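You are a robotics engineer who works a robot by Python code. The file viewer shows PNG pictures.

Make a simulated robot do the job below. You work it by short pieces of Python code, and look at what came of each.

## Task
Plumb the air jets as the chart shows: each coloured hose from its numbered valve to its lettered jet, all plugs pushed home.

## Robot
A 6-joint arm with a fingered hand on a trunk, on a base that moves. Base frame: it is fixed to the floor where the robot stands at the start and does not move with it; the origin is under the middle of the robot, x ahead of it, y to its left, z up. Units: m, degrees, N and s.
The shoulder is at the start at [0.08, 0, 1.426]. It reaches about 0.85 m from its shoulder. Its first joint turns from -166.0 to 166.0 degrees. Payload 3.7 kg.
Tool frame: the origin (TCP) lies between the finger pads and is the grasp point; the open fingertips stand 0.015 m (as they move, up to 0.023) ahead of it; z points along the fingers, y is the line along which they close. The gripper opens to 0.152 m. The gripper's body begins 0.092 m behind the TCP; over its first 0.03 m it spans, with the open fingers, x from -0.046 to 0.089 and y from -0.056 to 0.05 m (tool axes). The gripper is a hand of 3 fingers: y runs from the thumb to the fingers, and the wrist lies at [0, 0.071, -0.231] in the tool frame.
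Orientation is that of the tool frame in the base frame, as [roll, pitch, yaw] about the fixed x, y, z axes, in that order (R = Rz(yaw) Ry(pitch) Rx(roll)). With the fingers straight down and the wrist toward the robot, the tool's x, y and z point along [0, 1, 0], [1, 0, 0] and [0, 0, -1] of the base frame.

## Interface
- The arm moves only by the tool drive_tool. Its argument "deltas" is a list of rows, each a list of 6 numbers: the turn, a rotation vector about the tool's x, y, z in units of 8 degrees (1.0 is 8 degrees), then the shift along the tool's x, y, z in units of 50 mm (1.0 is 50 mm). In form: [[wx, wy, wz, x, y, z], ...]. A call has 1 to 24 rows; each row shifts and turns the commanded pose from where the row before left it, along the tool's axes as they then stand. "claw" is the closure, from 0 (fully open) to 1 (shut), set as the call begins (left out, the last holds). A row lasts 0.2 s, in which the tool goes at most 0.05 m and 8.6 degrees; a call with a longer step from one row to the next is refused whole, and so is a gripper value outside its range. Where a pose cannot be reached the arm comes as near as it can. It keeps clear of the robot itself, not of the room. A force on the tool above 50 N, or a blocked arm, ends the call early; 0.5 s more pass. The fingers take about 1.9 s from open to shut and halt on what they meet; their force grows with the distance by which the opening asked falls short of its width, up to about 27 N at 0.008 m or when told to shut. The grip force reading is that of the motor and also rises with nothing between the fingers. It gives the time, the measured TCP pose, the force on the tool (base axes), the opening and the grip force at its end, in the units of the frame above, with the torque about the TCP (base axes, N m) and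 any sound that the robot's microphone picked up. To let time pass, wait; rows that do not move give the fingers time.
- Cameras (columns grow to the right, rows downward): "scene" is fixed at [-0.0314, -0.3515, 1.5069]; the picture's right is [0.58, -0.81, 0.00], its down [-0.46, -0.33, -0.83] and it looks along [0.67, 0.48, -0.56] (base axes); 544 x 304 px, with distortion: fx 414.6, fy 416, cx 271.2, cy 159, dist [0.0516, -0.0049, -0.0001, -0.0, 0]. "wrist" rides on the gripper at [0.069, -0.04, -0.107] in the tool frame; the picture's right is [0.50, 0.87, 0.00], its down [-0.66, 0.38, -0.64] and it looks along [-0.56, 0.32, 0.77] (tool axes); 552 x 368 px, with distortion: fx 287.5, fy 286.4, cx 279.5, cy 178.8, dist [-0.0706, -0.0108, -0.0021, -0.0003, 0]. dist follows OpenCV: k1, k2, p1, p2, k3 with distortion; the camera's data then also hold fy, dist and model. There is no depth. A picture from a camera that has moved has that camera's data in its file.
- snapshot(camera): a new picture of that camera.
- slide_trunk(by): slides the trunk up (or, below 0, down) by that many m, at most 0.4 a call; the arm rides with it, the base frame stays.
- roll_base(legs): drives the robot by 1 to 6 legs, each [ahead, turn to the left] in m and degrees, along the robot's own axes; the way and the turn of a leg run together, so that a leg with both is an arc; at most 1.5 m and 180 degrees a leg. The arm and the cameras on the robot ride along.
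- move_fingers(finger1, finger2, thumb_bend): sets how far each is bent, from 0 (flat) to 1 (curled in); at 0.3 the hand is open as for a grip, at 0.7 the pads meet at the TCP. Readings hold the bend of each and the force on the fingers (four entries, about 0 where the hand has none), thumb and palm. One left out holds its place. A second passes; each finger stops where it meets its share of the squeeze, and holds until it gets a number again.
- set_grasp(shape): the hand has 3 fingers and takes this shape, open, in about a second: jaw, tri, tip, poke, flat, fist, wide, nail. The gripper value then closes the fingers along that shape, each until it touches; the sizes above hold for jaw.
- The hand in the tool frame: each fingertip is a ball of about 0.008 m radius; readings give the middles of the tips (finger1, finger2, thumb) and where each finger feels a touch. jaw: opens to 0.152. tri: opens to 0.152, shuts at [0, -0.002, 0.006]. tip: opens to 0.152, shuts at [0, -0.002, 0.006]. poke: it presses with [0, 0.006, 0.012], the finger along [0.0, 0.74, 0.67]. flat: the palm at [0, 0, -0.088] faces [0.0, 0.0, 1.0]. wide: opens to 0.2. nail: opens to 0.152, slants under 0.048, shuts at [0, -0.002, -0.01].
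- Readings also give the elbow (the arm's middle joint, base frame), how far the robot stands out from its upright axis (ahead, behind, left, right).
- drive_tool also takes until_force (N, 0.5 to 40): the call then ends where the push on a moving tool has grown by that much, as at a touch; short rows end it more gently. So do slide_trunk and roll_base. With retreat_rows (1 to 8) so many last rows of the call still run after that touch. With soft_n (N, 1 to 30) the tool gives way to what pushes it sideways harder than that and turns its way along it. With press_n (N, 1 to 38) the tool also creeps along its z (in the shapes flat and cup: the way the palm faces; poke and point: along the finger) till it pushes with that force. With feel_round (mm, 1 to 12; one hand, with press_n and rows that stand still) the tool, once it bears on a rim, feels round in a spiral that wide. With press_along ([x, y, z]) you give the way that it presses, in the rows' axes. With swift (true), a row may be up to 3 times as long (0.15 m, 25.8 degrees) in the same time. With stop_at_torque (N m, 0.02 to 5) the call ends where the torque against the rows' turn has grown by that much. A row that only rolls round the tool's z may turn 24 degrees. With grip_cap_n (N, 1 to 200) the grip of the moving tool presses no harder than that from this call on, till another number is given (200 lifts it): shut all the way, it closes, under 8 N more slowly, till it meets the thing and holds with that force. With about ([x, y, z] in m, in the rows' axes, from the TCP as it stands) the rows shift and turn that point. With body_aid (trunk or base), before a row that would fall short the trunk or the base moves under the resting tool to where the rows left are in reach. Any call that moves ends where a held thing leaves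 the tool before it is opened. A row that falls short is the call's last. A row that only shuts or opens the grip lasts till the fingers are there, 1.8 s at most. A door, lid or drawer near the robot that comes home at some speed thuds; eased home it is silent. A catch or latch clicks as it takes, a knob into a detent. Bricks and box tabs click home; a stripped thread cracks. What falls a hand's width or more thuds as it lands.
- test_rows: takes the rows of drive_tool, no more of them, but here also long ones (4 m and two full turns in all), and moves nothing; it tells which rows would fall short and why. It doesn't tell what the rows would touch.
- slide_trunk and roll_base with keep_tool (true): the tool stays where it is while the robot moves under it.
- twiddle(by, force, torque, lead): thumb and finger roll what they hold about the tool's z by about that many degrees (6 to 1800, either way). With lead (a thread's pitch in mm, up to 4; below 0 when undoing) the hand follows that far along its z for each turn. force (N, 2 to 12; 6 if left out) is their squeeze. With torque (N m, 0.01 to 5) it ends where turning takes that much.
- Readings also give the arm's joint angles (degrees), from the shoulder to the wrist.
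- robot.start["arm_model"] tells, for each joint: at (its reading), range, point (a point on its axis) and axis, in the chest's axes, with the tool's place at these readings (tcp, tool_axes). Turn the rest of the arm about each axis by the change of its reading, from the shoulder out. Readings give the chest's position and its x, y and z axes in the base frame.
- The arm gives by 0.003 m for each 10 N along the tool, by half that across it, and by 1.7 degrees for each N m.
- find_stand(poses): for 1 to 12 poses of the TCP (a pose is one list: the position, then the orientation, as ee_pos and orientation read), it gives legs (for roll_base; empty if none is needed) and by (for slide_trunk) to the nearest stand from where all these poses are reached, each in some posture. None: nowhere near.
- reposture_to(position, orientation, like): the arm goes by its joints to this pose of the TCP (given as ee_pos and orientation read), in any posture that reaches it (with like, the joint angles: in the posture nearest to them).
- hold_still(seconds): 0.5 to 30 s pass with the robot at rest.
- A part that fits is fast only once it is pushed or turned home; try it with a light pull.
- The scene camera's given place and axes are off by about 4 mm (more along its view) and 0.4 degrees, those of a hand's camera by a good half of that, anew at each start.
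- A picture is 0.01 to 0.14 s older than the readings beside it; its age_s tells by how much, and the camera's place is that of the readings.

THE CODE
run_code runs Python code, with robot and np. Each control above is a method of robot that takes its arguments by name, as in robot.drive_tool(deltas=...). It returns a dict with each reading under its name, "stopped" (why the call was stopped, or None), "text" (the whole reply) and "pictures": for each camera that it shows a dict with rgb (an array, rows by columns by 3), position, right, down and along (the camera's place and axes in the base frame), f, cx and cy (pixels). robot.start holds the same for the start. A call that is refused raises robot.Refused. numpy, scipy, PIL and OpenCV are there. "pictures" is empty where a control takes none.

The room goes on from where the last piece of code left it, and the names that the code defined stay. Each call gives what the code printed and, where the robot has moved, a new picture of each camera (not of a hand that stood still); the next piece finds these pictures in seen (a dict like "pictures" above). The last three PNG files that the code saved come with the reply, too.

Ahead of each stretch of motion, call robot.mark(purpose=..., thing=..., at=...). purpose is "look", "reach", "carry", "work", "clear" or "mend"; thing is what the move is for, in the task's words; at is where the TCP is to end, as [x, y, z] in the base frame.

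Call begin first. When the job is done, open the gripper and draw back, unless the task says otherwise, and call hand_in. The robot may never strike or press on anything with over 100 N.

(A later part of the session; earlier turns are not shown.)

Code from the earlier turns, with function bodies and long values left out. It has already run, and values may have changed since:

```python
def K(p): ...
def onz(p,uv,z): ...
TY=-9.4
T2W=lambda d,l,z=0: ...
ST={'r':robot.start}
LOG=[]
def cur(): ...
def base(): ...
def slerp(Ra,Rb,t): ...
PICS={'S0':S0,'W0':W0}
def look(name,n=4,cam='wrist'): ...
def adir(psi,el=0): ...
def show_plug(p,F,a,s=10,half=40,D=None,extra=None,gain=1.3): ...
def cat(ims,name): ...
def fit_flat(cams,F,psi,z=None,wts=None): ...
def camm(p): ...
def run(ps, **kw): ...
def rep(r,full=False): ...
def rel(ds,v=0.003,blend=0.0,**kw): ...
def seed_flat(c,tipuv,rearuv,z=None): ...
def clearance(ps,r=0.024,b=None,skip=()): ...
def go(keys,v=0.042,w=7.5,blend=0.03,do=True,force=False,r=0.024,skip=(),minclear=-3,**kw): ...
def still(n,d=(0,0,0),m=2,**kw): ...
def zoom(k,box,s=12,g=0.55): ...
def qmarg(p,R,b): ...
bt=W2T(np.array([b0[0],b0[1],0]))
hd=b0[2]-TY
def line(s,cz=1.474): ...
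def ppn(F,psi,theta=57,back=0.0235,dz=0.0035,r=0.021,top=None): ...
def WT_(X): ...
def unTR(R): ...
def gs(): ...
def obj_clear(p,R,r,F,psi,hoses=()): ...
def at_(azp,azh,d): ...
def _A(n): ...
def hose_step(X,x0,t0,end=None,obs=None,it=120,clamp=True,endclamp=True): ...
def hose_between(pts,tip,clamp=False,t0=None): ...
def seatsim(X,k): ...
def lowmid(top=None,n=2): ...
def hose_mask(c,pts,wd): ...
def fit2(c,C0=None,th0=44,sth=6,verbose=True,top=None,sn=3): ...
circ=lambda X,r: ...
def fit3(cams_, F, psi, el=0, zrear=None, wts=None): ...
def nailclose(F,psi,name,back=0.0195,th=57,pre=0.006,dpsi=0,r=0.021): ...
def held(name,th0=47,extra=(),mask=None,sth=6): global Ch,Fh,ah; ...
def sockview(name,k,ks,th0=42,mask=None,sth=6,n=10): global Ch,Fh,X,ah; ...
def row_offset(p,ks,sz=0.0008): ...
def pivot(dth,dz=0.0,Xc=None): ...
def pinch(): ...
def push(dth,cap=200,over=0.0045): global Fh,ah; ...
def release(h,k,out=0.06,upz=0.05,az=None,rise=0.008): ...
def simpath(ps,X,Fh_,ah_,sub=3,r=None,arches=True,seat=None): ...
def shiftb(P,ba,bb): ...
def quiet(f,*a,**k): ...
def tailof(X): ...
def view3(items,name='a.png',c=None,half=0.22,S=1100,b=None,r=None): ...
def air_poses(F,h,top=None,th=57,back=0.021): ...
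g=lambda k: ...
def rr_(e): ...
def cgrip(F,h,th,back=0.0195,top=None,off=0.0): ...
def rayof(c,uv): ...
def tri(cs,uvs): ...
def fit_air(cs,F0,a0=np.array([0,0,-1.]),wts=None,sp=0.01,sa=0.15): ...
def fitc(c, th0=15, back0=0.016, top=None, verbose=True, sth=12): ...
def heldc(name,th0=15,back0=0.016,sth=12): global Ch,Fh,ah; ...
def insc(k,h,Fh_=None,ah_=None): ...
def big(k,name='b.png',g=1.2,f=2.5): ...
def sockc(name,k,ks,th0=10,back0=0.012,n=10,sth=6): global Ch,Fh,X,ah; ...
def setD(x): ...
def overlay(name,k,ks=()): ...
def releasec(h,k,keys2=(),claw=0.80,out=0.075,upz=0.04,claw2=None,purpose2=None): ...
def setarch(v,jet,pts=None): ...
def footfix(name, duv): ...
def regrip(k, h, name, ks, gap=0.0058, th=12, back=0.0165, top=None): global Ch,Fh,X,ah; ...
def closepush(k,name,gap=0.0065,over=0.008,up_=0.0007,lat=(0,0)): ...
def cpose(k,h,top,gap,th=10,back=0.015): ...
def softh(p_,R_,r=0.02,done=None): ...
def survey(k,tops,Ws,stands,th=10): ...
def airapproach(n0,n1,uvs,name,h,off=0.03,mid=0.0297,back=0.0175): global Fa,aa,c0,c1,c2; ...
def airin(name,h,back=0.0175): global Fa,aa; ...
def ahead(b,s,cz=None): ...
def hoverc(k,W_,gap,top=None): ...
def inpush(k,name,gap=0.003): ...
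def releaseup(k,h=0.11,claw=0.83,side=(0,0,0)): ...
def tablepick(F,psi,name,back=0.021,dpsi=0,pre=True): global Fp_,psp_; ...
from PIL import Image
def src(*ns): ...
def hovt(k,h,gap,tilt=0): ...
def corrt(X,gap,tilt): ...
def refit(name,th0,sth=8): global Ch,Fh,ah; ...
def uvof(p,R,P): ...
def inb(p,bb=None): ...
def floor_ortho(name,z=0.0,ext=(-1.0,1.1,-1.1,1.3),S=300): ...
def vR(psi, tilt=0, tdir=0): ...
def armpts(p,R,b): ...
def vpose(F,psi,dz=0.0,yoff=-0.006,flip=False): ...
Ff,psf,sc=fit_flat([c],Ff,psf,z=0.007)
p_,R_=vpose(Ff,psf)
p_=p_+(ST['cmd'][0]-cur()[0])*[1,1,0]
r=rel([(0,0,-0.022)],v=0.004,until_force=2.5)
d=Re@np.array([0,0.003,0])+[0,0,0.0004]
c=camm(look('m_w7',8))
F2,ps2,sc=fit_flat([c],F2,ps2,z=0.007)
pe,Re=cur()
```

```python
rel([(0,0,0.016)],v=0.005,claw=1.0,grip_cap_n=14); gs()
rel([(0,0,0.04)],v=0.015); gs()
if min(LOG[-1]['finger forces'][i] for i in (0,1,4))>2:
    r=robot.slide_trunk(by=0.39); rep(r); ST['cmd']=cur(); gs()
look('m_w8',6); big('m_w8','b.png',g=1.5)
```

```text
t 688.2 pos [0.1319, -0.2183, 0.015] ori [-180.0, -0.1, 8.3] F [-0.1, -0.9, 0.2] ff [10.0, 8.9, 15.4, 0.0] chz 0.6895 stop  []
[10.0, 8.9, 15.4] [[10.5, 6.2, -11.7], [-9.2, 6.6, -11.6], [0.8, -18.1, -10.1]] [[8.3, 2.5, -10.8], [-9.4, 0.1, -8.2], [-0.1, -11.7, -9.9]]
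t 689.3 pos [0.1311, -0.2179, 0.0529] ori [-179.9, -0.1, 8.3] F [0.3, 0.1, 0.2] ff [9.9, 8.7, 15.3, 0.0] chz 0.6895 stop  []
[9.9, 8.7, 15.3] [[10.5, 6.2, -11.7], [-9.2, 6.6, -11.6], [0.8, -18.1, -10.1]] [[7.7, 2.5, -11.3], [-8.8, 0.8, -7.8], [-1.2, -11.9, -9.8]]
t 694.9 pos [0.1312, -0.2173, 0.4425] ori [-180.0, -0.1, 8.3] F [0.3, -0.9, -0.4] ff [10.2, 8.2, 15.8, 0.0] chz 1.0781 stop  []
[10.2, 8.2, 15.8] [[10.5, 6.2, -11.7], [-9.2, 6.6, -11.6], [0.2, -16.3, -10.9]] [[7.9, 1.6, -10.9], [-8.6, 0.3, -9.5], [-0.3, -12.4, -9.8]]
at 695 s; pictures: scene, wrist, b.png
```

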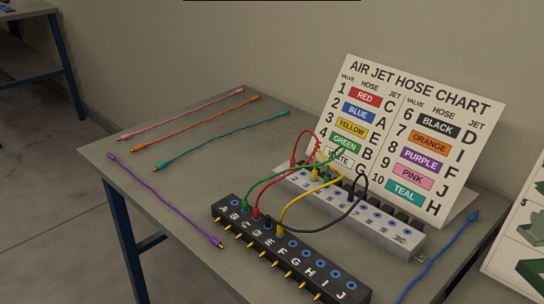

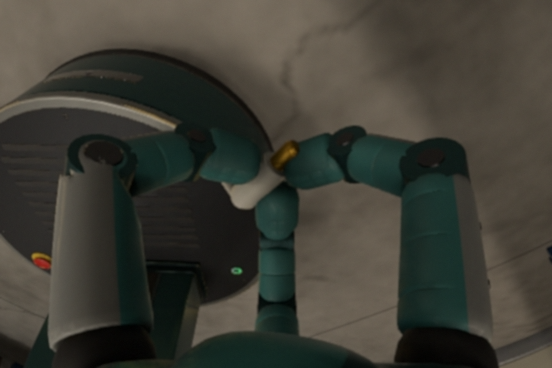

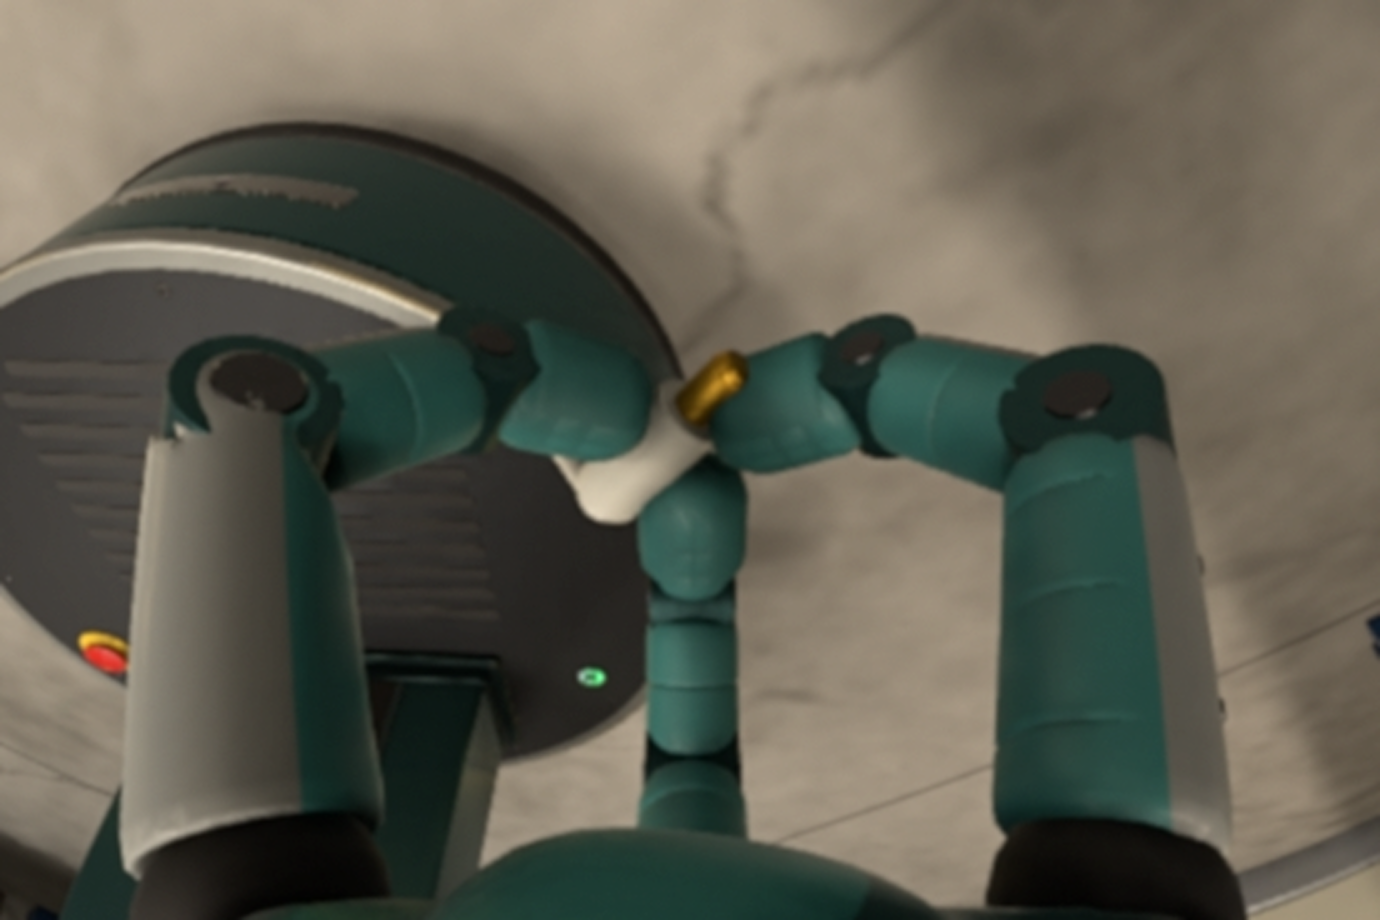

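```python
ST['top']='th'
print(bt,hd)
def tab(items,stands):
    print(' '*26+''.join('s%5.2f z%4.2f   '%s for s in stands))
    for n,(p_,R_) in items:
        o=[]
        for s in stands:
            m,q=qmarg(p_,R_,line(*s)); o.append('%4.0f %-10s'%(m,'' if q is None else '%4.0f%5.0f'%(q[4],q[5])))
        print('%-24s'%n,''.join(o),clearance([(p_,R_)],0.022,line(*stands[0])))
items=[]
for tl in (0,20,30): items.append(('lay %d'%tl,(T2W(0.585,0.37,0.85),vR(TY+10,tl,TY+200))))
for h in (125,150,180,210,235):
    items.append(('air .37 h%d'%h,cgrip(T2W(0.328,0.37,0.60),h,33,0.0175)[:2]))
for W_ in (150,180,210): items.append(('G W%d'%W_,cpose('G',W_+180,'th',0.0,10)))
tab(items,[(-0.28,1.22),(-0.28,1.30),(-0.28,1.474),(-0.2,1.22),(-0.2,1.30),(-0.38,1.22),(-0.38,1.35)])
```

```text
[0.198  0.2022 0.    ] 45.814942321362174
                          s-0.28 z1.22   s-0.28 z1.30   s-0.28 z1.47   s-0.20 z1.22   s-0.20 z1.30   s-0.38 z1.22   s-0.38 z1.35   
lay 0                       6  -79   99  -99            -99             13 -102  114   24  -91  105  -99            -99            {'table': (12, 'f1')}
lay 20                     32  -83  103   44  -71   93  -99             21  -94  108   32  -83   98  -99            -99            {'table': (2, 'f2')}
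lay 30                     38  -77   99   50  -65   88  -99             28  -87  102   39  -75   92   21  -56   85  -99            {'table': (-6, 'f2')}
air .37 h125               38  -77  111  -99            -99             30  -85  115   37  -64  112  -99            -99            {'table': (2, 'wrist')}
air .37 h150               31  -84   87  -99            -99             24  -89   91   30  -70   88  -99            -99            {'table': (21, 'wrist')}
air .37 h180               24  -91   56   31  -68   54  -99             18  -94   60   23  -75   58   17  -72   52  -99            {'table': (29, 'wrist')}
air .37 h210               20  -95   23   37  -74   22  -99             14  -97   25   18  -79   24   32  -82   21  -99            {'table': (21, 'wrist')}
air .37 h235               20  -95   -7   36  -75   -7  -99             13  -98   -6   17  -80   -6   32  -83   -7  -99            {'table': (2, 'wrist')}
G W150                      2 -113 -162   13  -99 -159   21  -65 -151   -3 -118 -170    5 -103 -167   11 -104 -153   26  -83 -146  {'jets': (21, 'th'), 'plugs': (20, 'f2')}
G W180                     -4 -112  176   -3  -97  175   -2  -62  174   -3 -118  171    4 -103  168   -5 -101 -177   -4  -79 -176  {'jets': (21, 'th'), 'plugs': (29, 'f2')}
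G W210                      0 -115  155   14 -101  150   33  -68  139   -7 -122  151    7 -108  144   12 -103  158   19  -82  153  {'jets': (21, 'th')}
at 695 s; pictures: none, as the robot has not moved
```

```python
robot.mark(purpose='mend',thing='white hose, back onto the table with one plug hanging',at=[float(x) for x in T2W(0.585,0.37,0.85)])
r=robot.slide_trunk(by=0.147); rep(r); ST['cmd']=cur(); gs()
b=base(); b1=ahead(b,0.35); print(WT_(np.array([b1[0],b1[1],0])))
Pe=shiftb((T2W(0.29,0.37,0.94),vR(TY+15,42,TY+215)),b1,b); print(qmarg(*Pe,b), np.round(unTR(Pe[1])))
pe,Re=cur(); mid=((pe+Pe[0])/2+adir(b[2]-20)*0.06,slerp(Re,Pe[1],0.65))
ps=go([mid,Pe],v=0.04,blend=0.1,do=False); print([int(qmarg(p,R,b)[0]) for p,R in ps])
```

```text
t 697.4 pos [0.1304, -0.2187, 0.5891] ori [-180.0, -0.1, 8.3] F [0.3, -0.8, 0.6] ff [10.8, 8.7, 16.7, 0.1] chz 1.2256 stop  []
[10.8, 8.7, 16.7] [[10.5, 6.2, -11.7], [-9.2, 6.6, -11.6], [0.1, -17.1, -10.8]] [[8.1, 1.5, -10.6], [-9.3, 0.1, -9.3], [-1.1, -11.9, -9.6]]
[0.0025 0.0066 0.    ]
(np.float64(-2.5437924707839557), array([ -4.6955,   0.8443, 149.5438,  24.0598, -88.1185, 123.2429])) [ 35.  48. -70.]
rows 14 margin -3 maxstep 11 minJ6 86 end [ -5.   1. 150.  24. -88. 123.] | would fall short: row 13, 14 (row 13: joint 3 at its end (1 is at the shoulder); short by 0.019 m and 1.0 degrees; the last pose is in reach with the trunk moved by 0.05 m; with body_aid the robot looks for a place from which the rows are in reach) | {}
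[16, 14, 13, 13, 14, 16, 18, 16, 14, 13, 11, 6, 2, -1, -2]
at 697 s; pictures: scene, wrist
```

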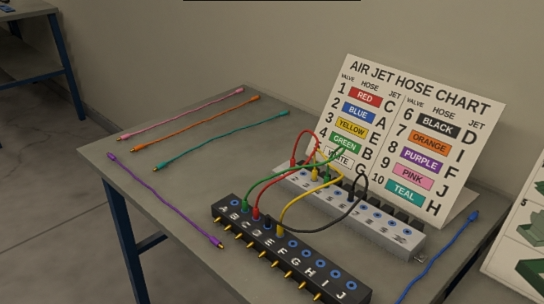

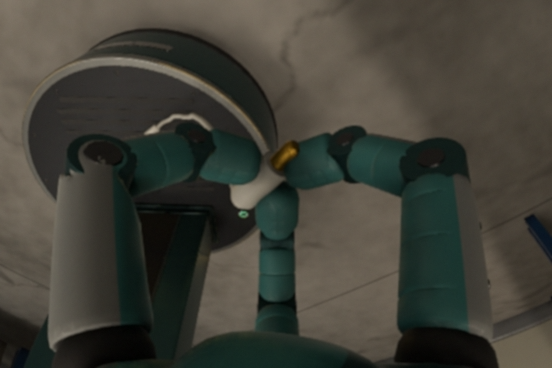

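```python
for tl in (30,38):
    Pe=shiftb((T2W(0.385,0.395,0.925),vR(TY+15,tl,TY+215)),b1,b); print(qmarg(*Pe,b))
Pe=shiftb((T2W(0.385,0.395,0.925),vR(TY+15,36,TY+215)),b1,b)
pe,Re=cur(); mid=((pe+Pe[0])/2+adir(b[2]-20)*0.07,slerp(Re,Pe[1],0.65))
ps=go([mid,Pe],v=0.04,blend=0.1,do=False); mm=[int(qmarg(p,R,b)[0]) for p,R in ps]; print(mm)
if min(mm)>6:
    run(ps); gs()
    r=robot.roll_base(legs=[[0.35,0]]); rep(r); ST['cmd']=cur(); gs(); print(base(),WT_(cur()[0]))
    look('m_s9',cam='scene'); big('m_s9','b.png',g=1.3)
```

```text
(np.float64(18.122961780161177), array([  7.1749,  19.3609, 126.6132,  35.1116, -96.877 , 122.9244]))
(np.float64(16.836379606893786), array([  6.9077,  13.4533, 130.1636,  34.3376, -88.497 , 116.8448]))
rows 14 margin 15 maxstep 8 minJ6 90 end [  7.  15. 129.  34. -91. 118.] | every row is in reach | {}
[16, 15, 14, 14, 15, 17, 19, 21, 23, 24, 24, 25, 21, 18, 17]
t 701.0 pos [0.159, 0.122, 0.9248] ori [-165.8, -33.8, 1.2] F [0.0, -0.4, -0.9] ff [10.7, 8.6, 16.6, 0.1] chz 1.2256 stop  []
[10.7, 8.6, 16.6] [[10.5, 6.2, -11.7], [-9.2, 6.6, -11.6], [0.1, -17.1, -10.8]] [[7.8, 1.3, -11.2], [-9.5, -0.3, -9.5], [-1.6, -11.5, -10.6]]
t 703.9 pos [0.4429, 0.3213, 0.9244] ori [-165.7, -33.8, 0.8] F [-0.9, 0.3, -0.1] ff [11.0, 8.5, 16.7, 0.0] chz 1.2255 stop  []
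[11.0, 8.5, 16.7] [[10.5, 6.2, -11.7], [-9.2, 6.6, -11.6], [0.1, -17.1, -10.8]] [[6.8, 2.0, -10.7], [-9.6, 0.7, -9.2], [-1.4, -12.1, -10.3]]
(0.0013, 0.0023, np.float64(35.664234796357704), 1.2255) [0.3845 0.3893 0.9244]
at 704 s; pictures: scene, wrist, b.png
```

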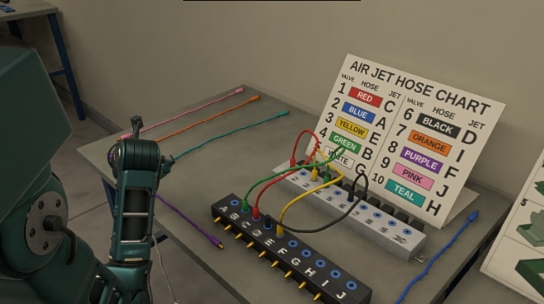

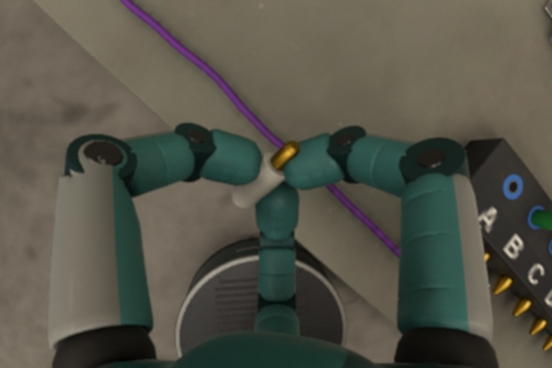

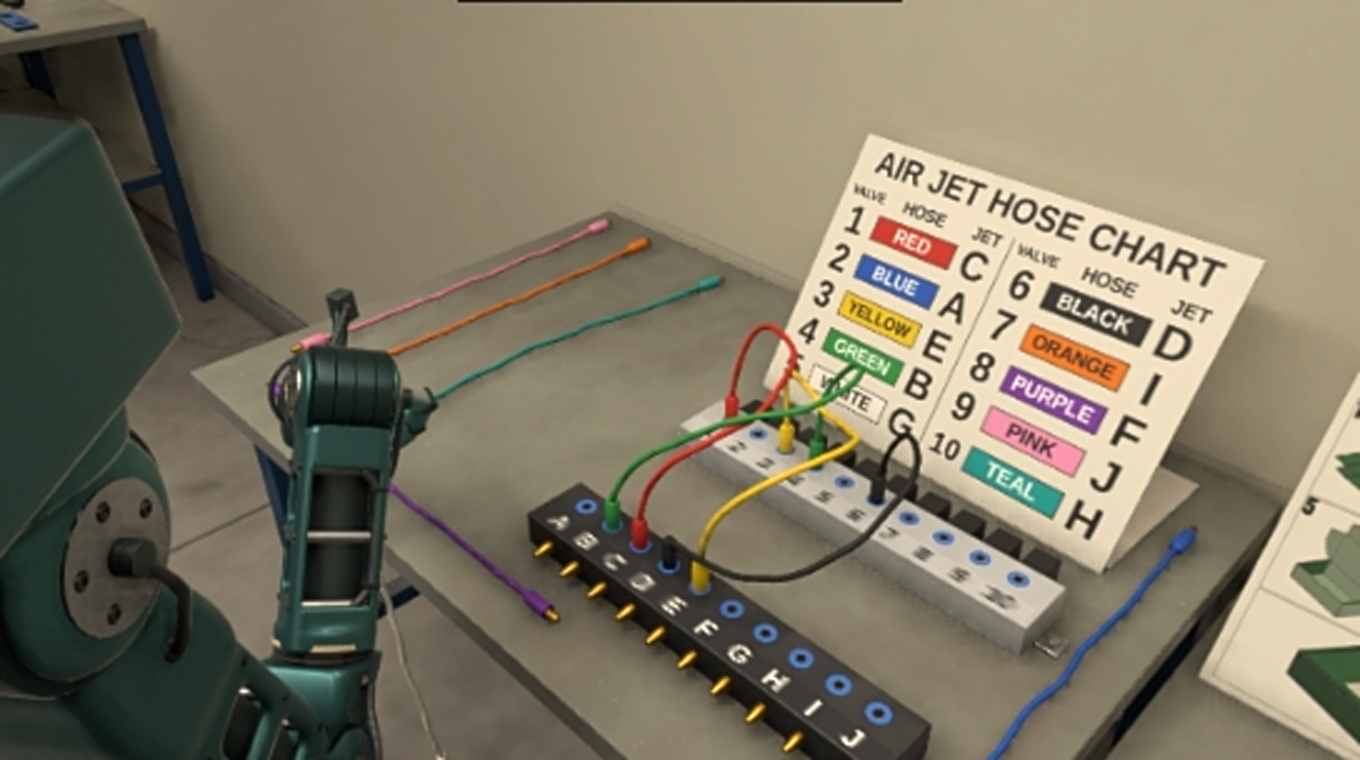

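```python
b=base(); R1=vR(TY+8,20,TY+200); R2=vR(TY+6,12,TY+200)
ps=go([(T2W(0.56,0.39,0.905),R1),(T2W(0.605,0.39,0.865),R2),(T2W(0.607,0.39,0.846),R2)],v=0.03,blend=0.03,r=0.016,do=False); print([int(qmarg(p,R,b)[0]) for p,R in ps])
run(ps); gs(); look('m_w10',4); look('m_s10',cam='scene'); big('m_s10','b.png',g=1.3)
```

```text
rows 10 margin 21 maxstep 16 minJ6 75 end [ 20.  56.  42.  38. -75. 103.] | every row is in reach | {'table': (5, 'f2')}
[17, 20, 23, 22, 22, 23, 24, 27, 32, 32, 29]
t 708.9 pos [0.662, 0.2852, 0.8474] ori [-177.1, -11.5, -3.8] F [-0.4, 1.2, 0.5] ff [11.0, 8.3, 16.8, 0.1] chz 1.2256 stop  []
[11.0, 8.3, 16.8] [[10.5, 6.2, -11.7], [-9.2, 6.6, -11.6], [0.1, -17.1, -10.8]] [[8.3, 1.5, -9.8], [-9.9, 0.2, -9.0], [-1.2, -12.0, -9.5]]
at 709 s; pictures: scene, wrist, b.png
```

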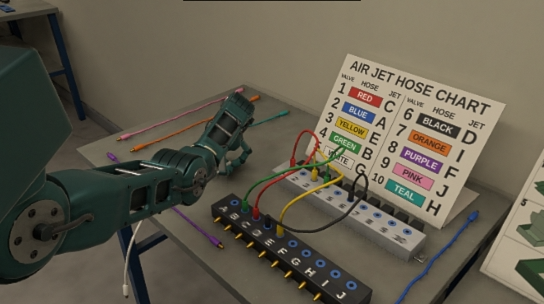

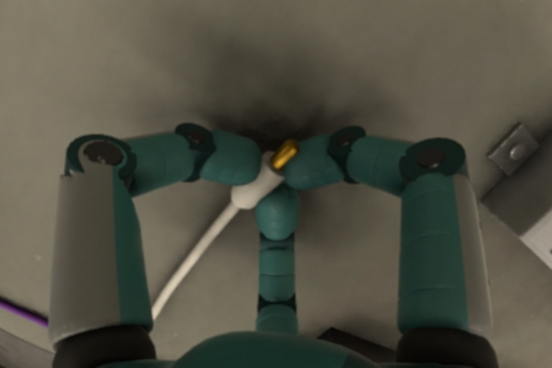

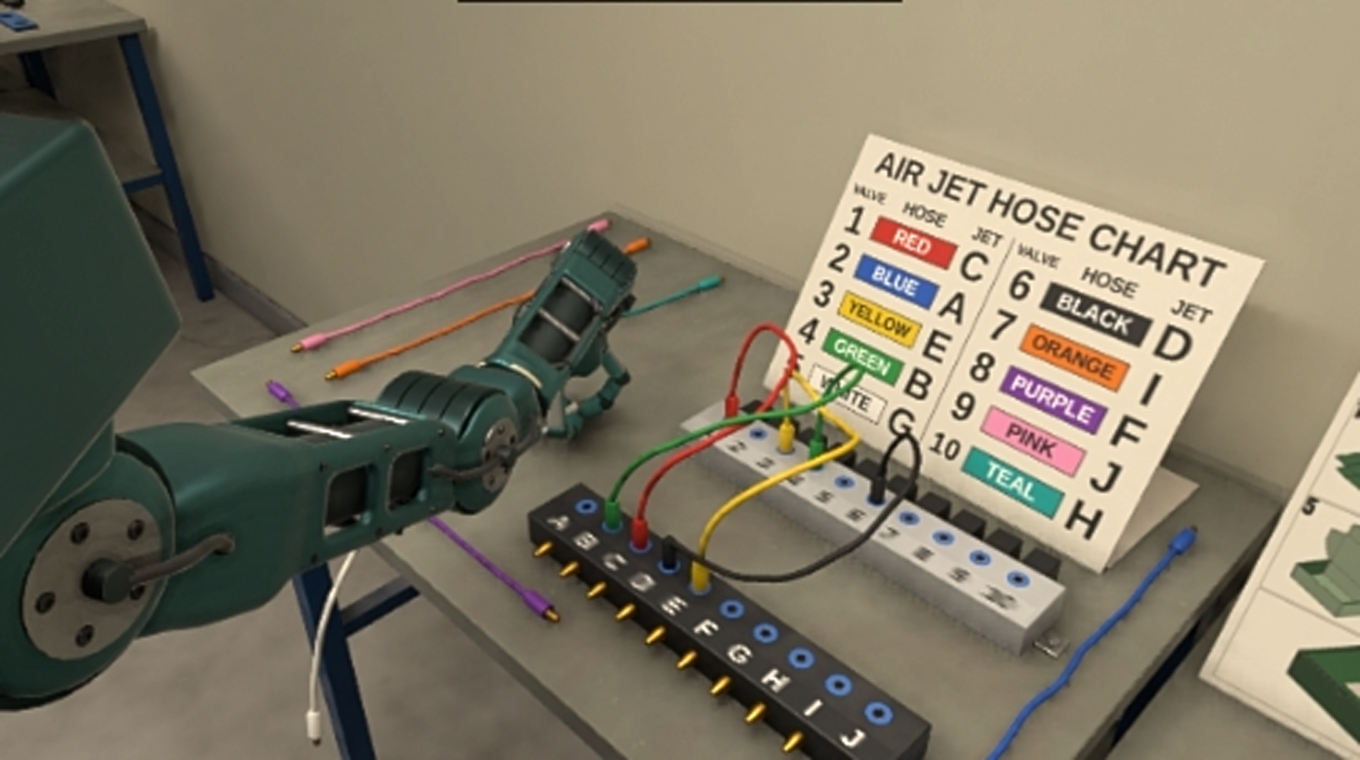

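```python
rel([(0,0,-0.006)],v=0.003); still(5,(0,0,0.002),claw=0.78,grip_cap_n=200); gs()
s1=look('m_s11',cam='scene'); look('m_w11',4); big('m_s11','b.png',g=1.3)
cat([zoom('m_s10',(95,255,165,304),8,1),zoom('m_s11',(95,255,165,304),8,1)],'a.png')
```

```text
t 711.5 pos [0.6627, 0.2853, 0.8414] ori [-177.0, -11.5, -3.8] F [-0.2, -0.4, 1.4] ff [11.0, 8.4, 17.2, 0.0] chz 1.2256 stop  []
t 713.0 pos [0.6624, 0.286, 0.8424] ori [-177.2, -11.4, -3.9] F [-0.2, 0.2, 1.8] ff [0.1, 1.0, 0.1, 0.1] chz 1.2256 stop  ['mean force: [0.1, 0.16, 0.42]']
[0.1, 1.0, 0.1] [[21.9, 12.1, -10.1], [-20.6, 11.7, -9.9], [0.2, -25.7, -9.2]] [[0.0, 0.0, 0.0], [-25.6, 9.5, -2.5], [0.0, 0.0, 0.0]]
at 713 s; pictures: scene, wrist, b.png, a.png
```

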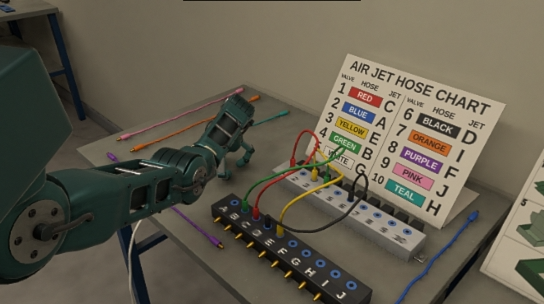

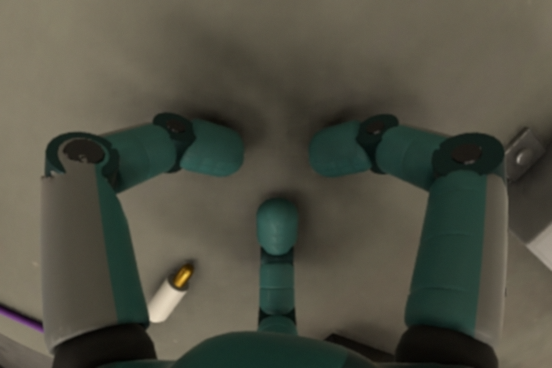

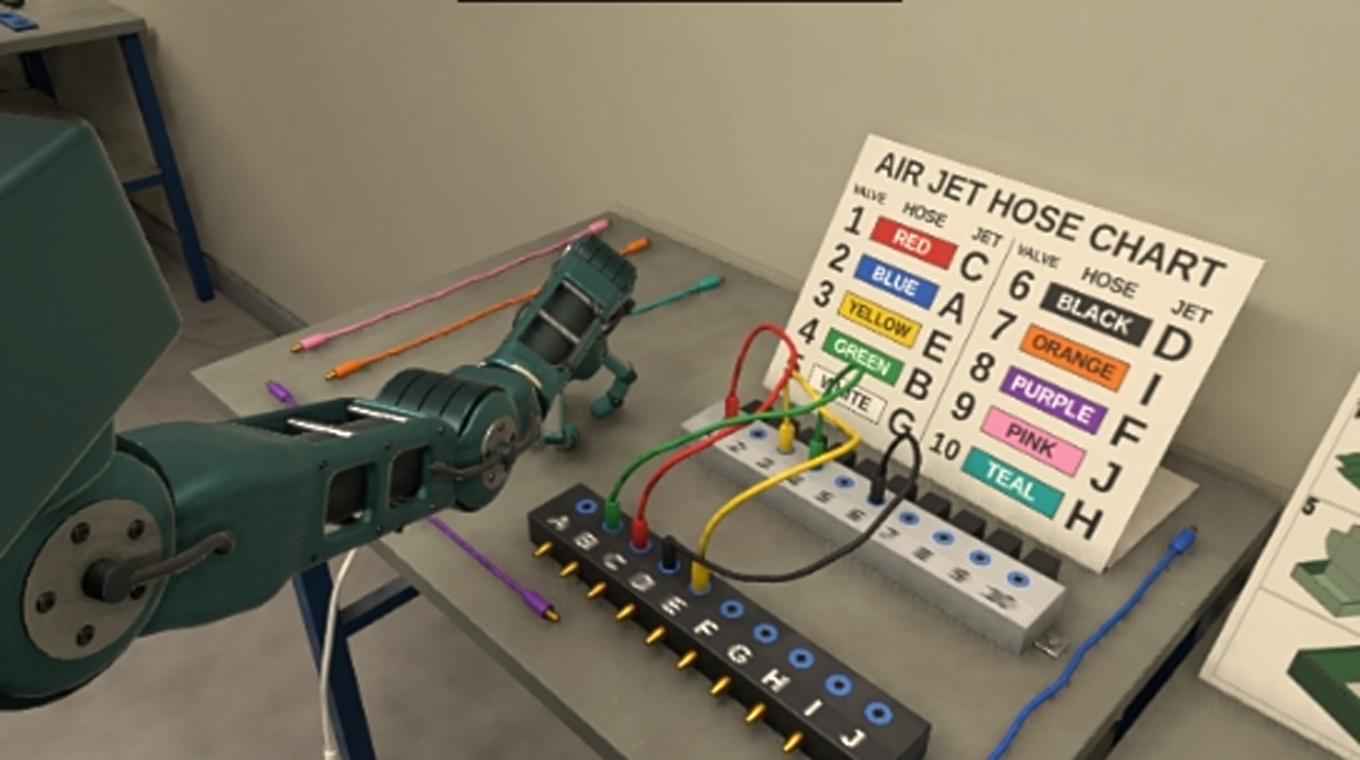

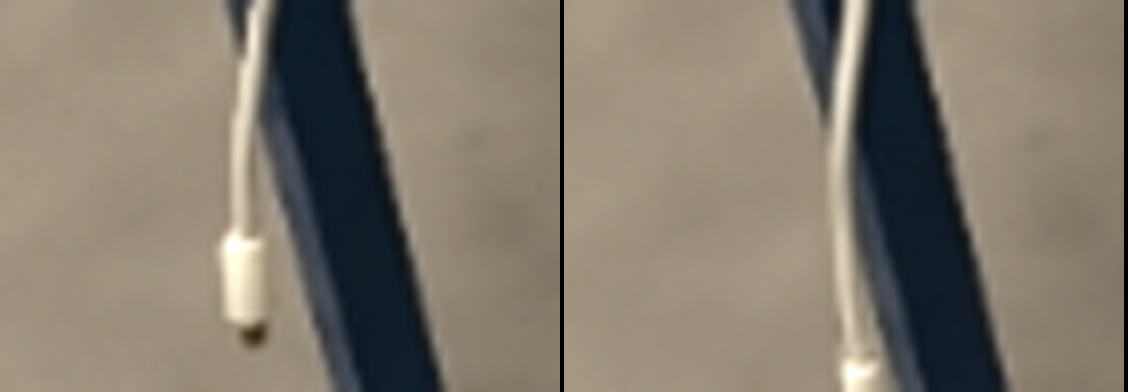

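```python
look('m_w12',4); look('m_s12',cam='scene')
cat([zoom('m_w11',(130,240,220,330),6,1),zoom('m_w12',(130,240,220,330),6,1)],'a.png')
for n in ('m_w11','m_w12'):
    c=camm(PICS[n]); F,psi,sc=seed_flat(c,(190,265),(152,318)); print(np.round(WT_(F),4),round(psi-TY),round(sc,2))
```

```text
[0.518  0.3954 0.8465] 2 1.21
[0.5148 0.3978 0.8465] -2 0.52
at 716 s; pictures: a.png
```

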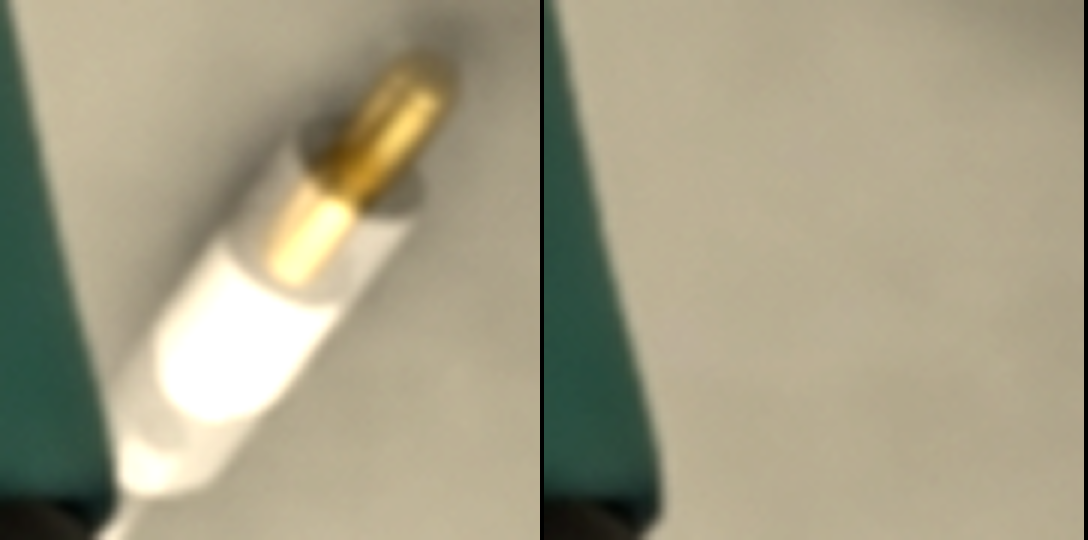

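```python
look('m_w13',4); look('m_s13',cam='scene'); big('m_s13','b.png',g=1.4); big('m_w13','a.png',g=1.4)
```

```text
at 716 s; pictures: b.png, a.png
```

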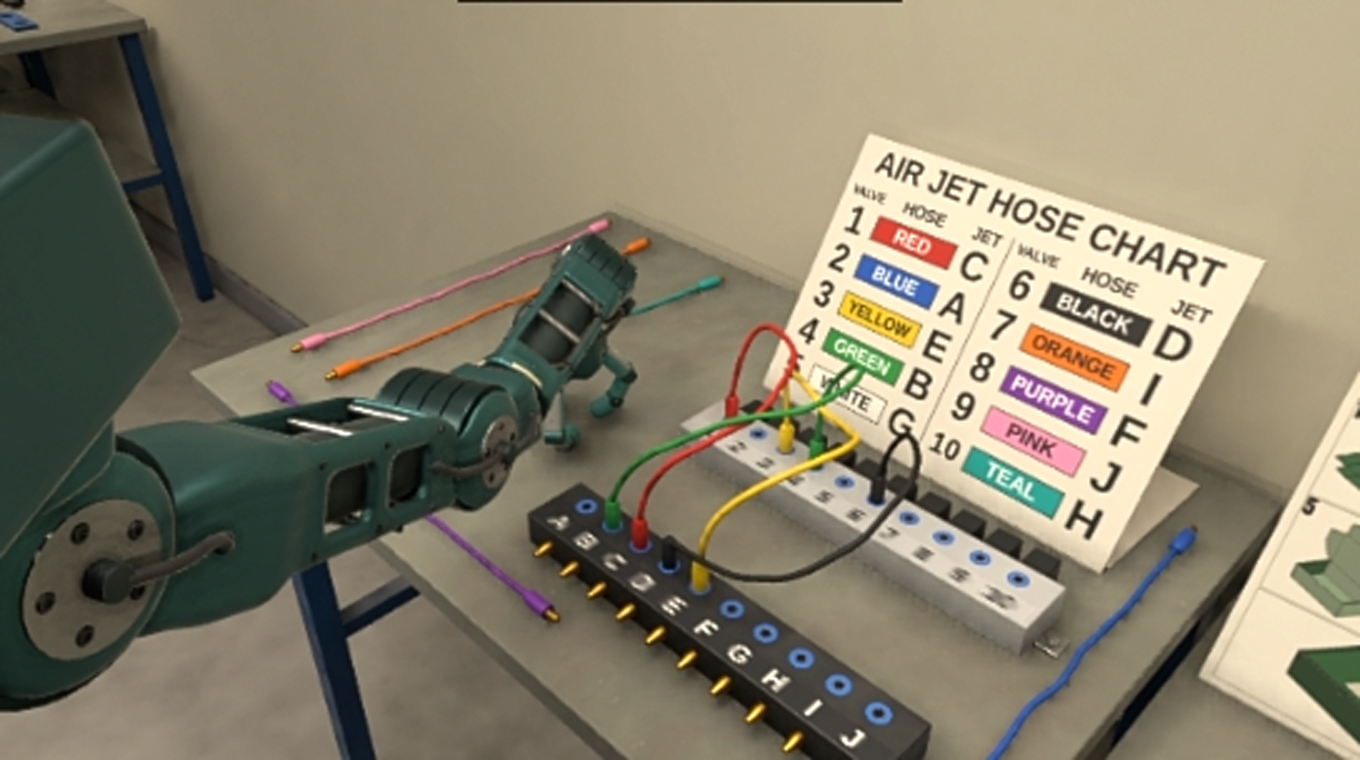

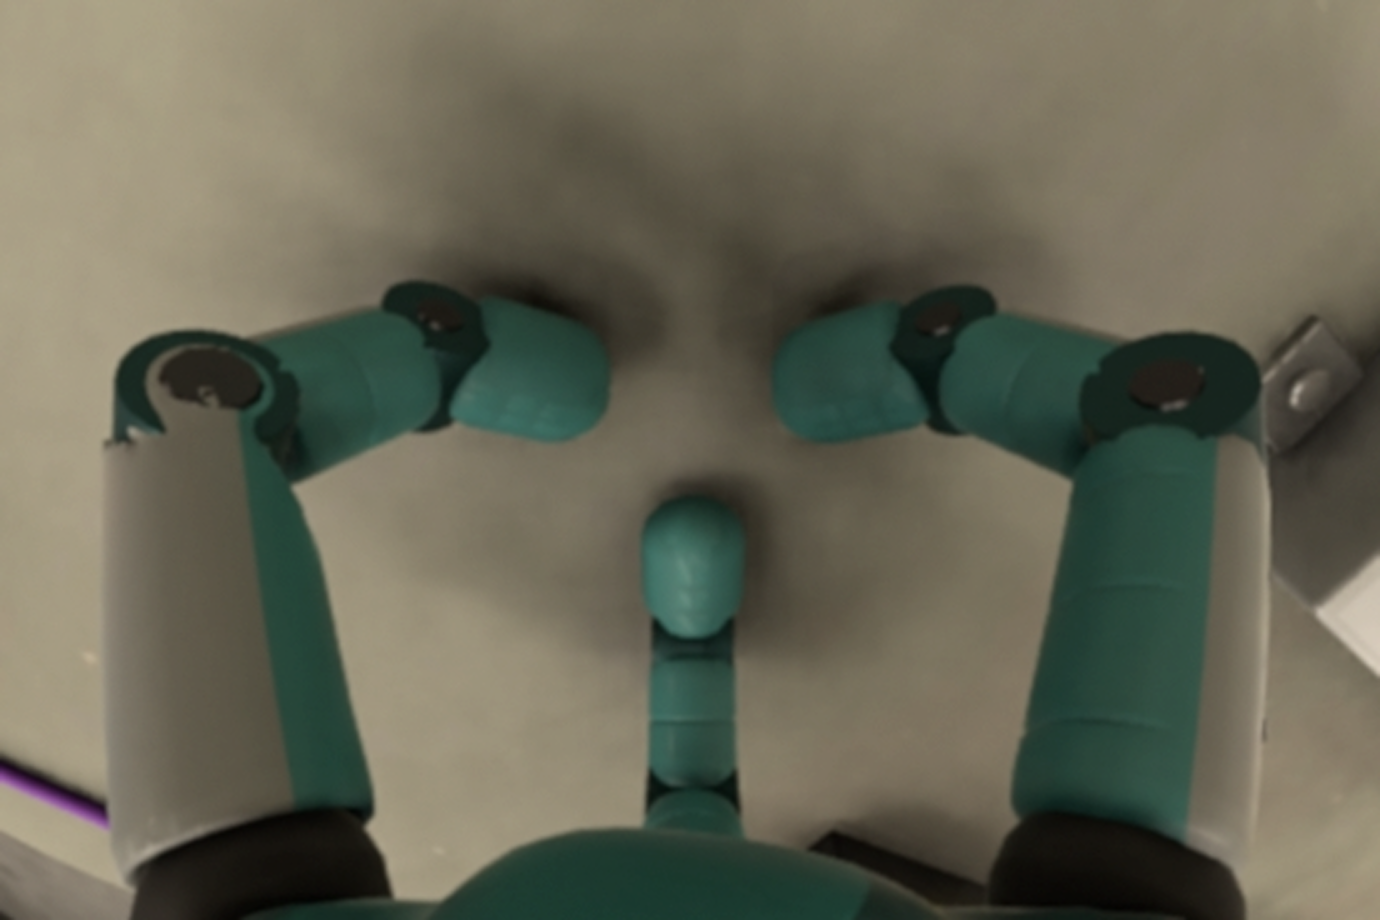

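```python
b=base(); ST['cmd']=cur(); pe,Re=cur()
robot.mark(purpose='mend',thing='white hose, slid off the table',at=[float(x) for x in T2W(0.27,0.42,0.87)])
ks=[(pe+[0,0,0.035],Re),(T2W(0.42,0.40,0.885),vR(TY+12,24,TY+210)),(T2W(0.28,0.42,0.86),vR(TY+15,26,TY+215))]
ps=go(ks,v=0.04,blend=0.04,r=0.026,do=False); mm=[int(qmarg(p,R,b)[0]) for p,R in ps]; print(mm)
if min(mm)>4:
    run(ps,claw=0.6); look('m_w14',8); big('m_w14','b.png',g=1.5,f=3)
```

```text
rows 11 margin 18 maxstep 18 minJ6 74 end [-11.   7. 129.  22. -86. 130.] | every row is in reach | {'table': (19, 'f2')}
[28, 32, 30, 26, 24, 22, 22, 22, 23, 22, 19, 18]
t 718.1 pos [0.3447, 0.3676, 0.8602] ori [-170.5, -24.8, 3.5] F [0.5, 0.3, 0.7] ff [0.0, 0.1, 0.0, 0.0] chz 1.2256 stop  []
at 718 s; pictures: scene, wrist, b.png
```

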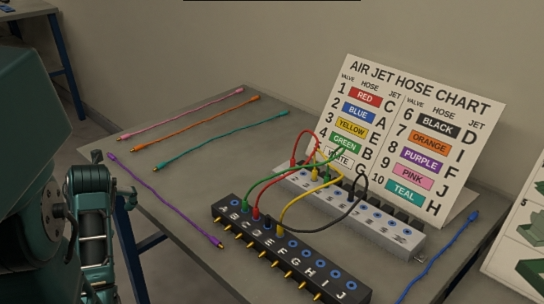

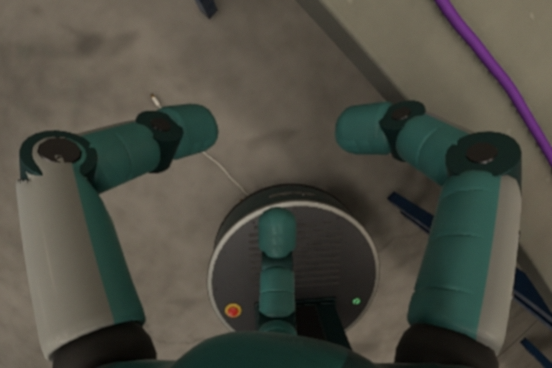

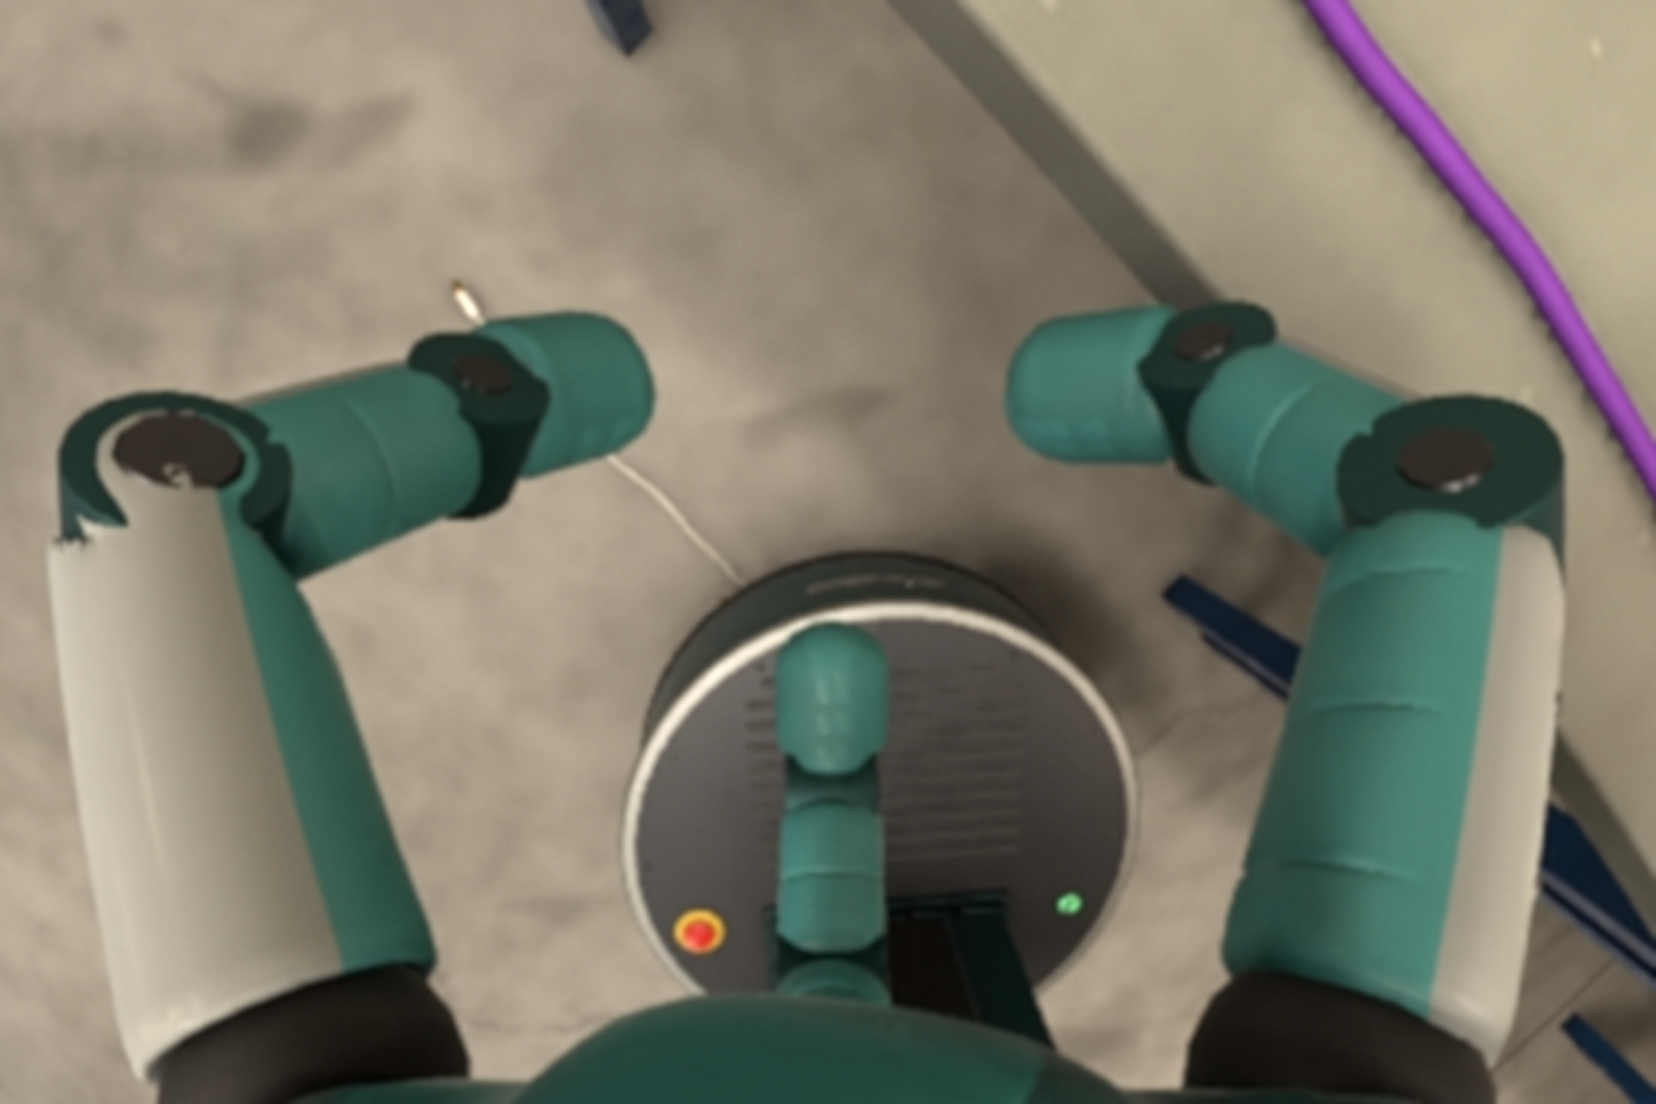

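```python
c=camm(PICS['m_w14']); b=base()
Ff,psf,sc=seed_flat(c,(151.3,94),(160.2,107),z=0.007); print(np.round(WT_(Ff),3),psf-TY,sc,inb(Ff))
for uv in [(204,153),(247,194),(241,200)]: p=onz(c,uv,0.005); print(np.round(WT_(p),3),inb(p))
for fl in (False,True):
  for cz in (0.645,0.685):
    for s in (0,0.05,0.1):
        p_,R_=vpose(Ff,psf,flip=fl); m,q=qmarg(p_-[0,0,0.008],R_,ahead(b,s,cz)); print(fl,cz,s,round(m),None if q is None else np.round(q))
for top in ('f1','th'):
  for cz in (0.645,0.685):
    p_,R_=ppn(Ff,psf,57,0.0215,top=top); m,q=qmarg(p_-[0,0,0.008],R_,ahead(b,0,cz)); print(top,cz,round(m),None if q is None else np.round(q))
Image.fromarray(np.clip(PICS['m_w14']['rgb'][170:220,220:280]*2.2,0,255).astype(np.uint8)).resize((900,750),Image.BICUBIC).save('a.png')
```

```text
[0.09  0.708 0.007] 70.57838911953273 1.2585712896294592 [0.562 0.436 0.007]
[0.062 0.466 0.005] [0.371 0.285 0.005]
[0.052 0.259 0.005] [0.218 0.145 0.005]
[0.021 0.26  0.005] [0.196 0.168 0.005]
False 0.645 0 -99 None
False 0.645 0.05 -99 None
False 0.645 0.1 -99 None
False 0.685 0 -99 None
False 0.685 0.05 -99 None
False 0.685 0.1 -99 None
True 0.645 0 -99 None
True 0.645 0.05 -99 None
True 0.645 0.1 -99 None
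True 0.685 0 -99 None
True 0.685 0.05 -99 None
True 0.685 0.1 -99 None
f1 0.645 -99 None
f1 0.685 -99 None
th 0.645 -99 None
th 0.685 -99 None
at 718 s; pictures: a.png
```

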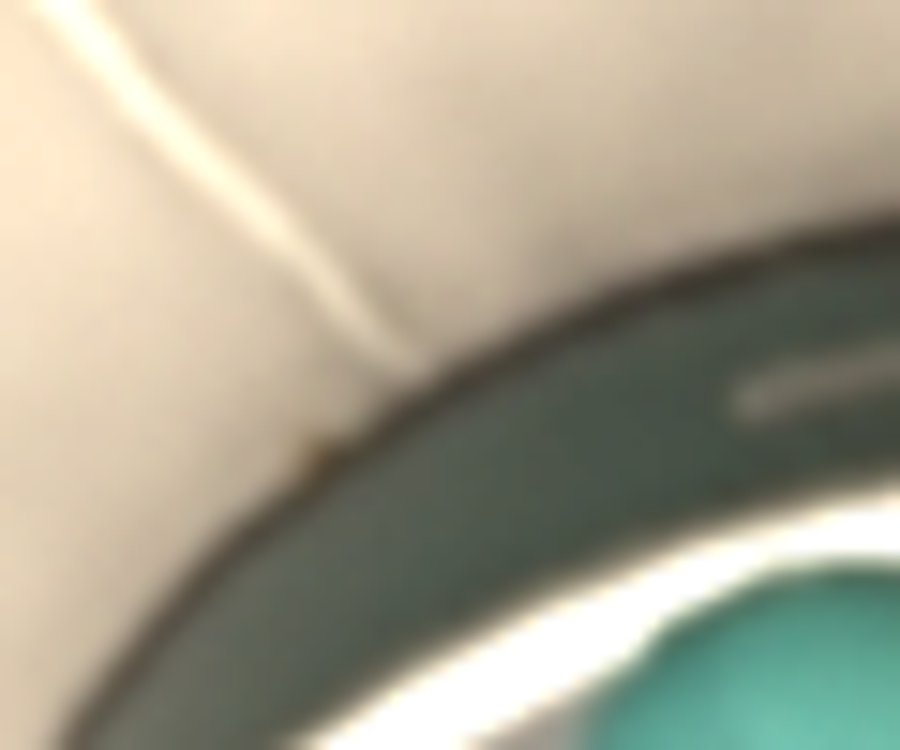

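```python
r=robot.roll_base(legs=[[-0.20,0]]); rep(r); ST['cmd']=cur(); b=base()
c=camm(look('m_w15',8)); big('m_w15','b.png',g=1.5,f=3)
```

```text
t 720.1 pos [0.1822, 0.2493, 0.8601] ori [-170.5, -24.6, 3.7] F [-0.4, -0.3, 0.6] ff [0.0, 0.0, 0.0, 0.0] chz 1.225 stop  []
at 720 s; pictures: scene, wrist, b.png
```

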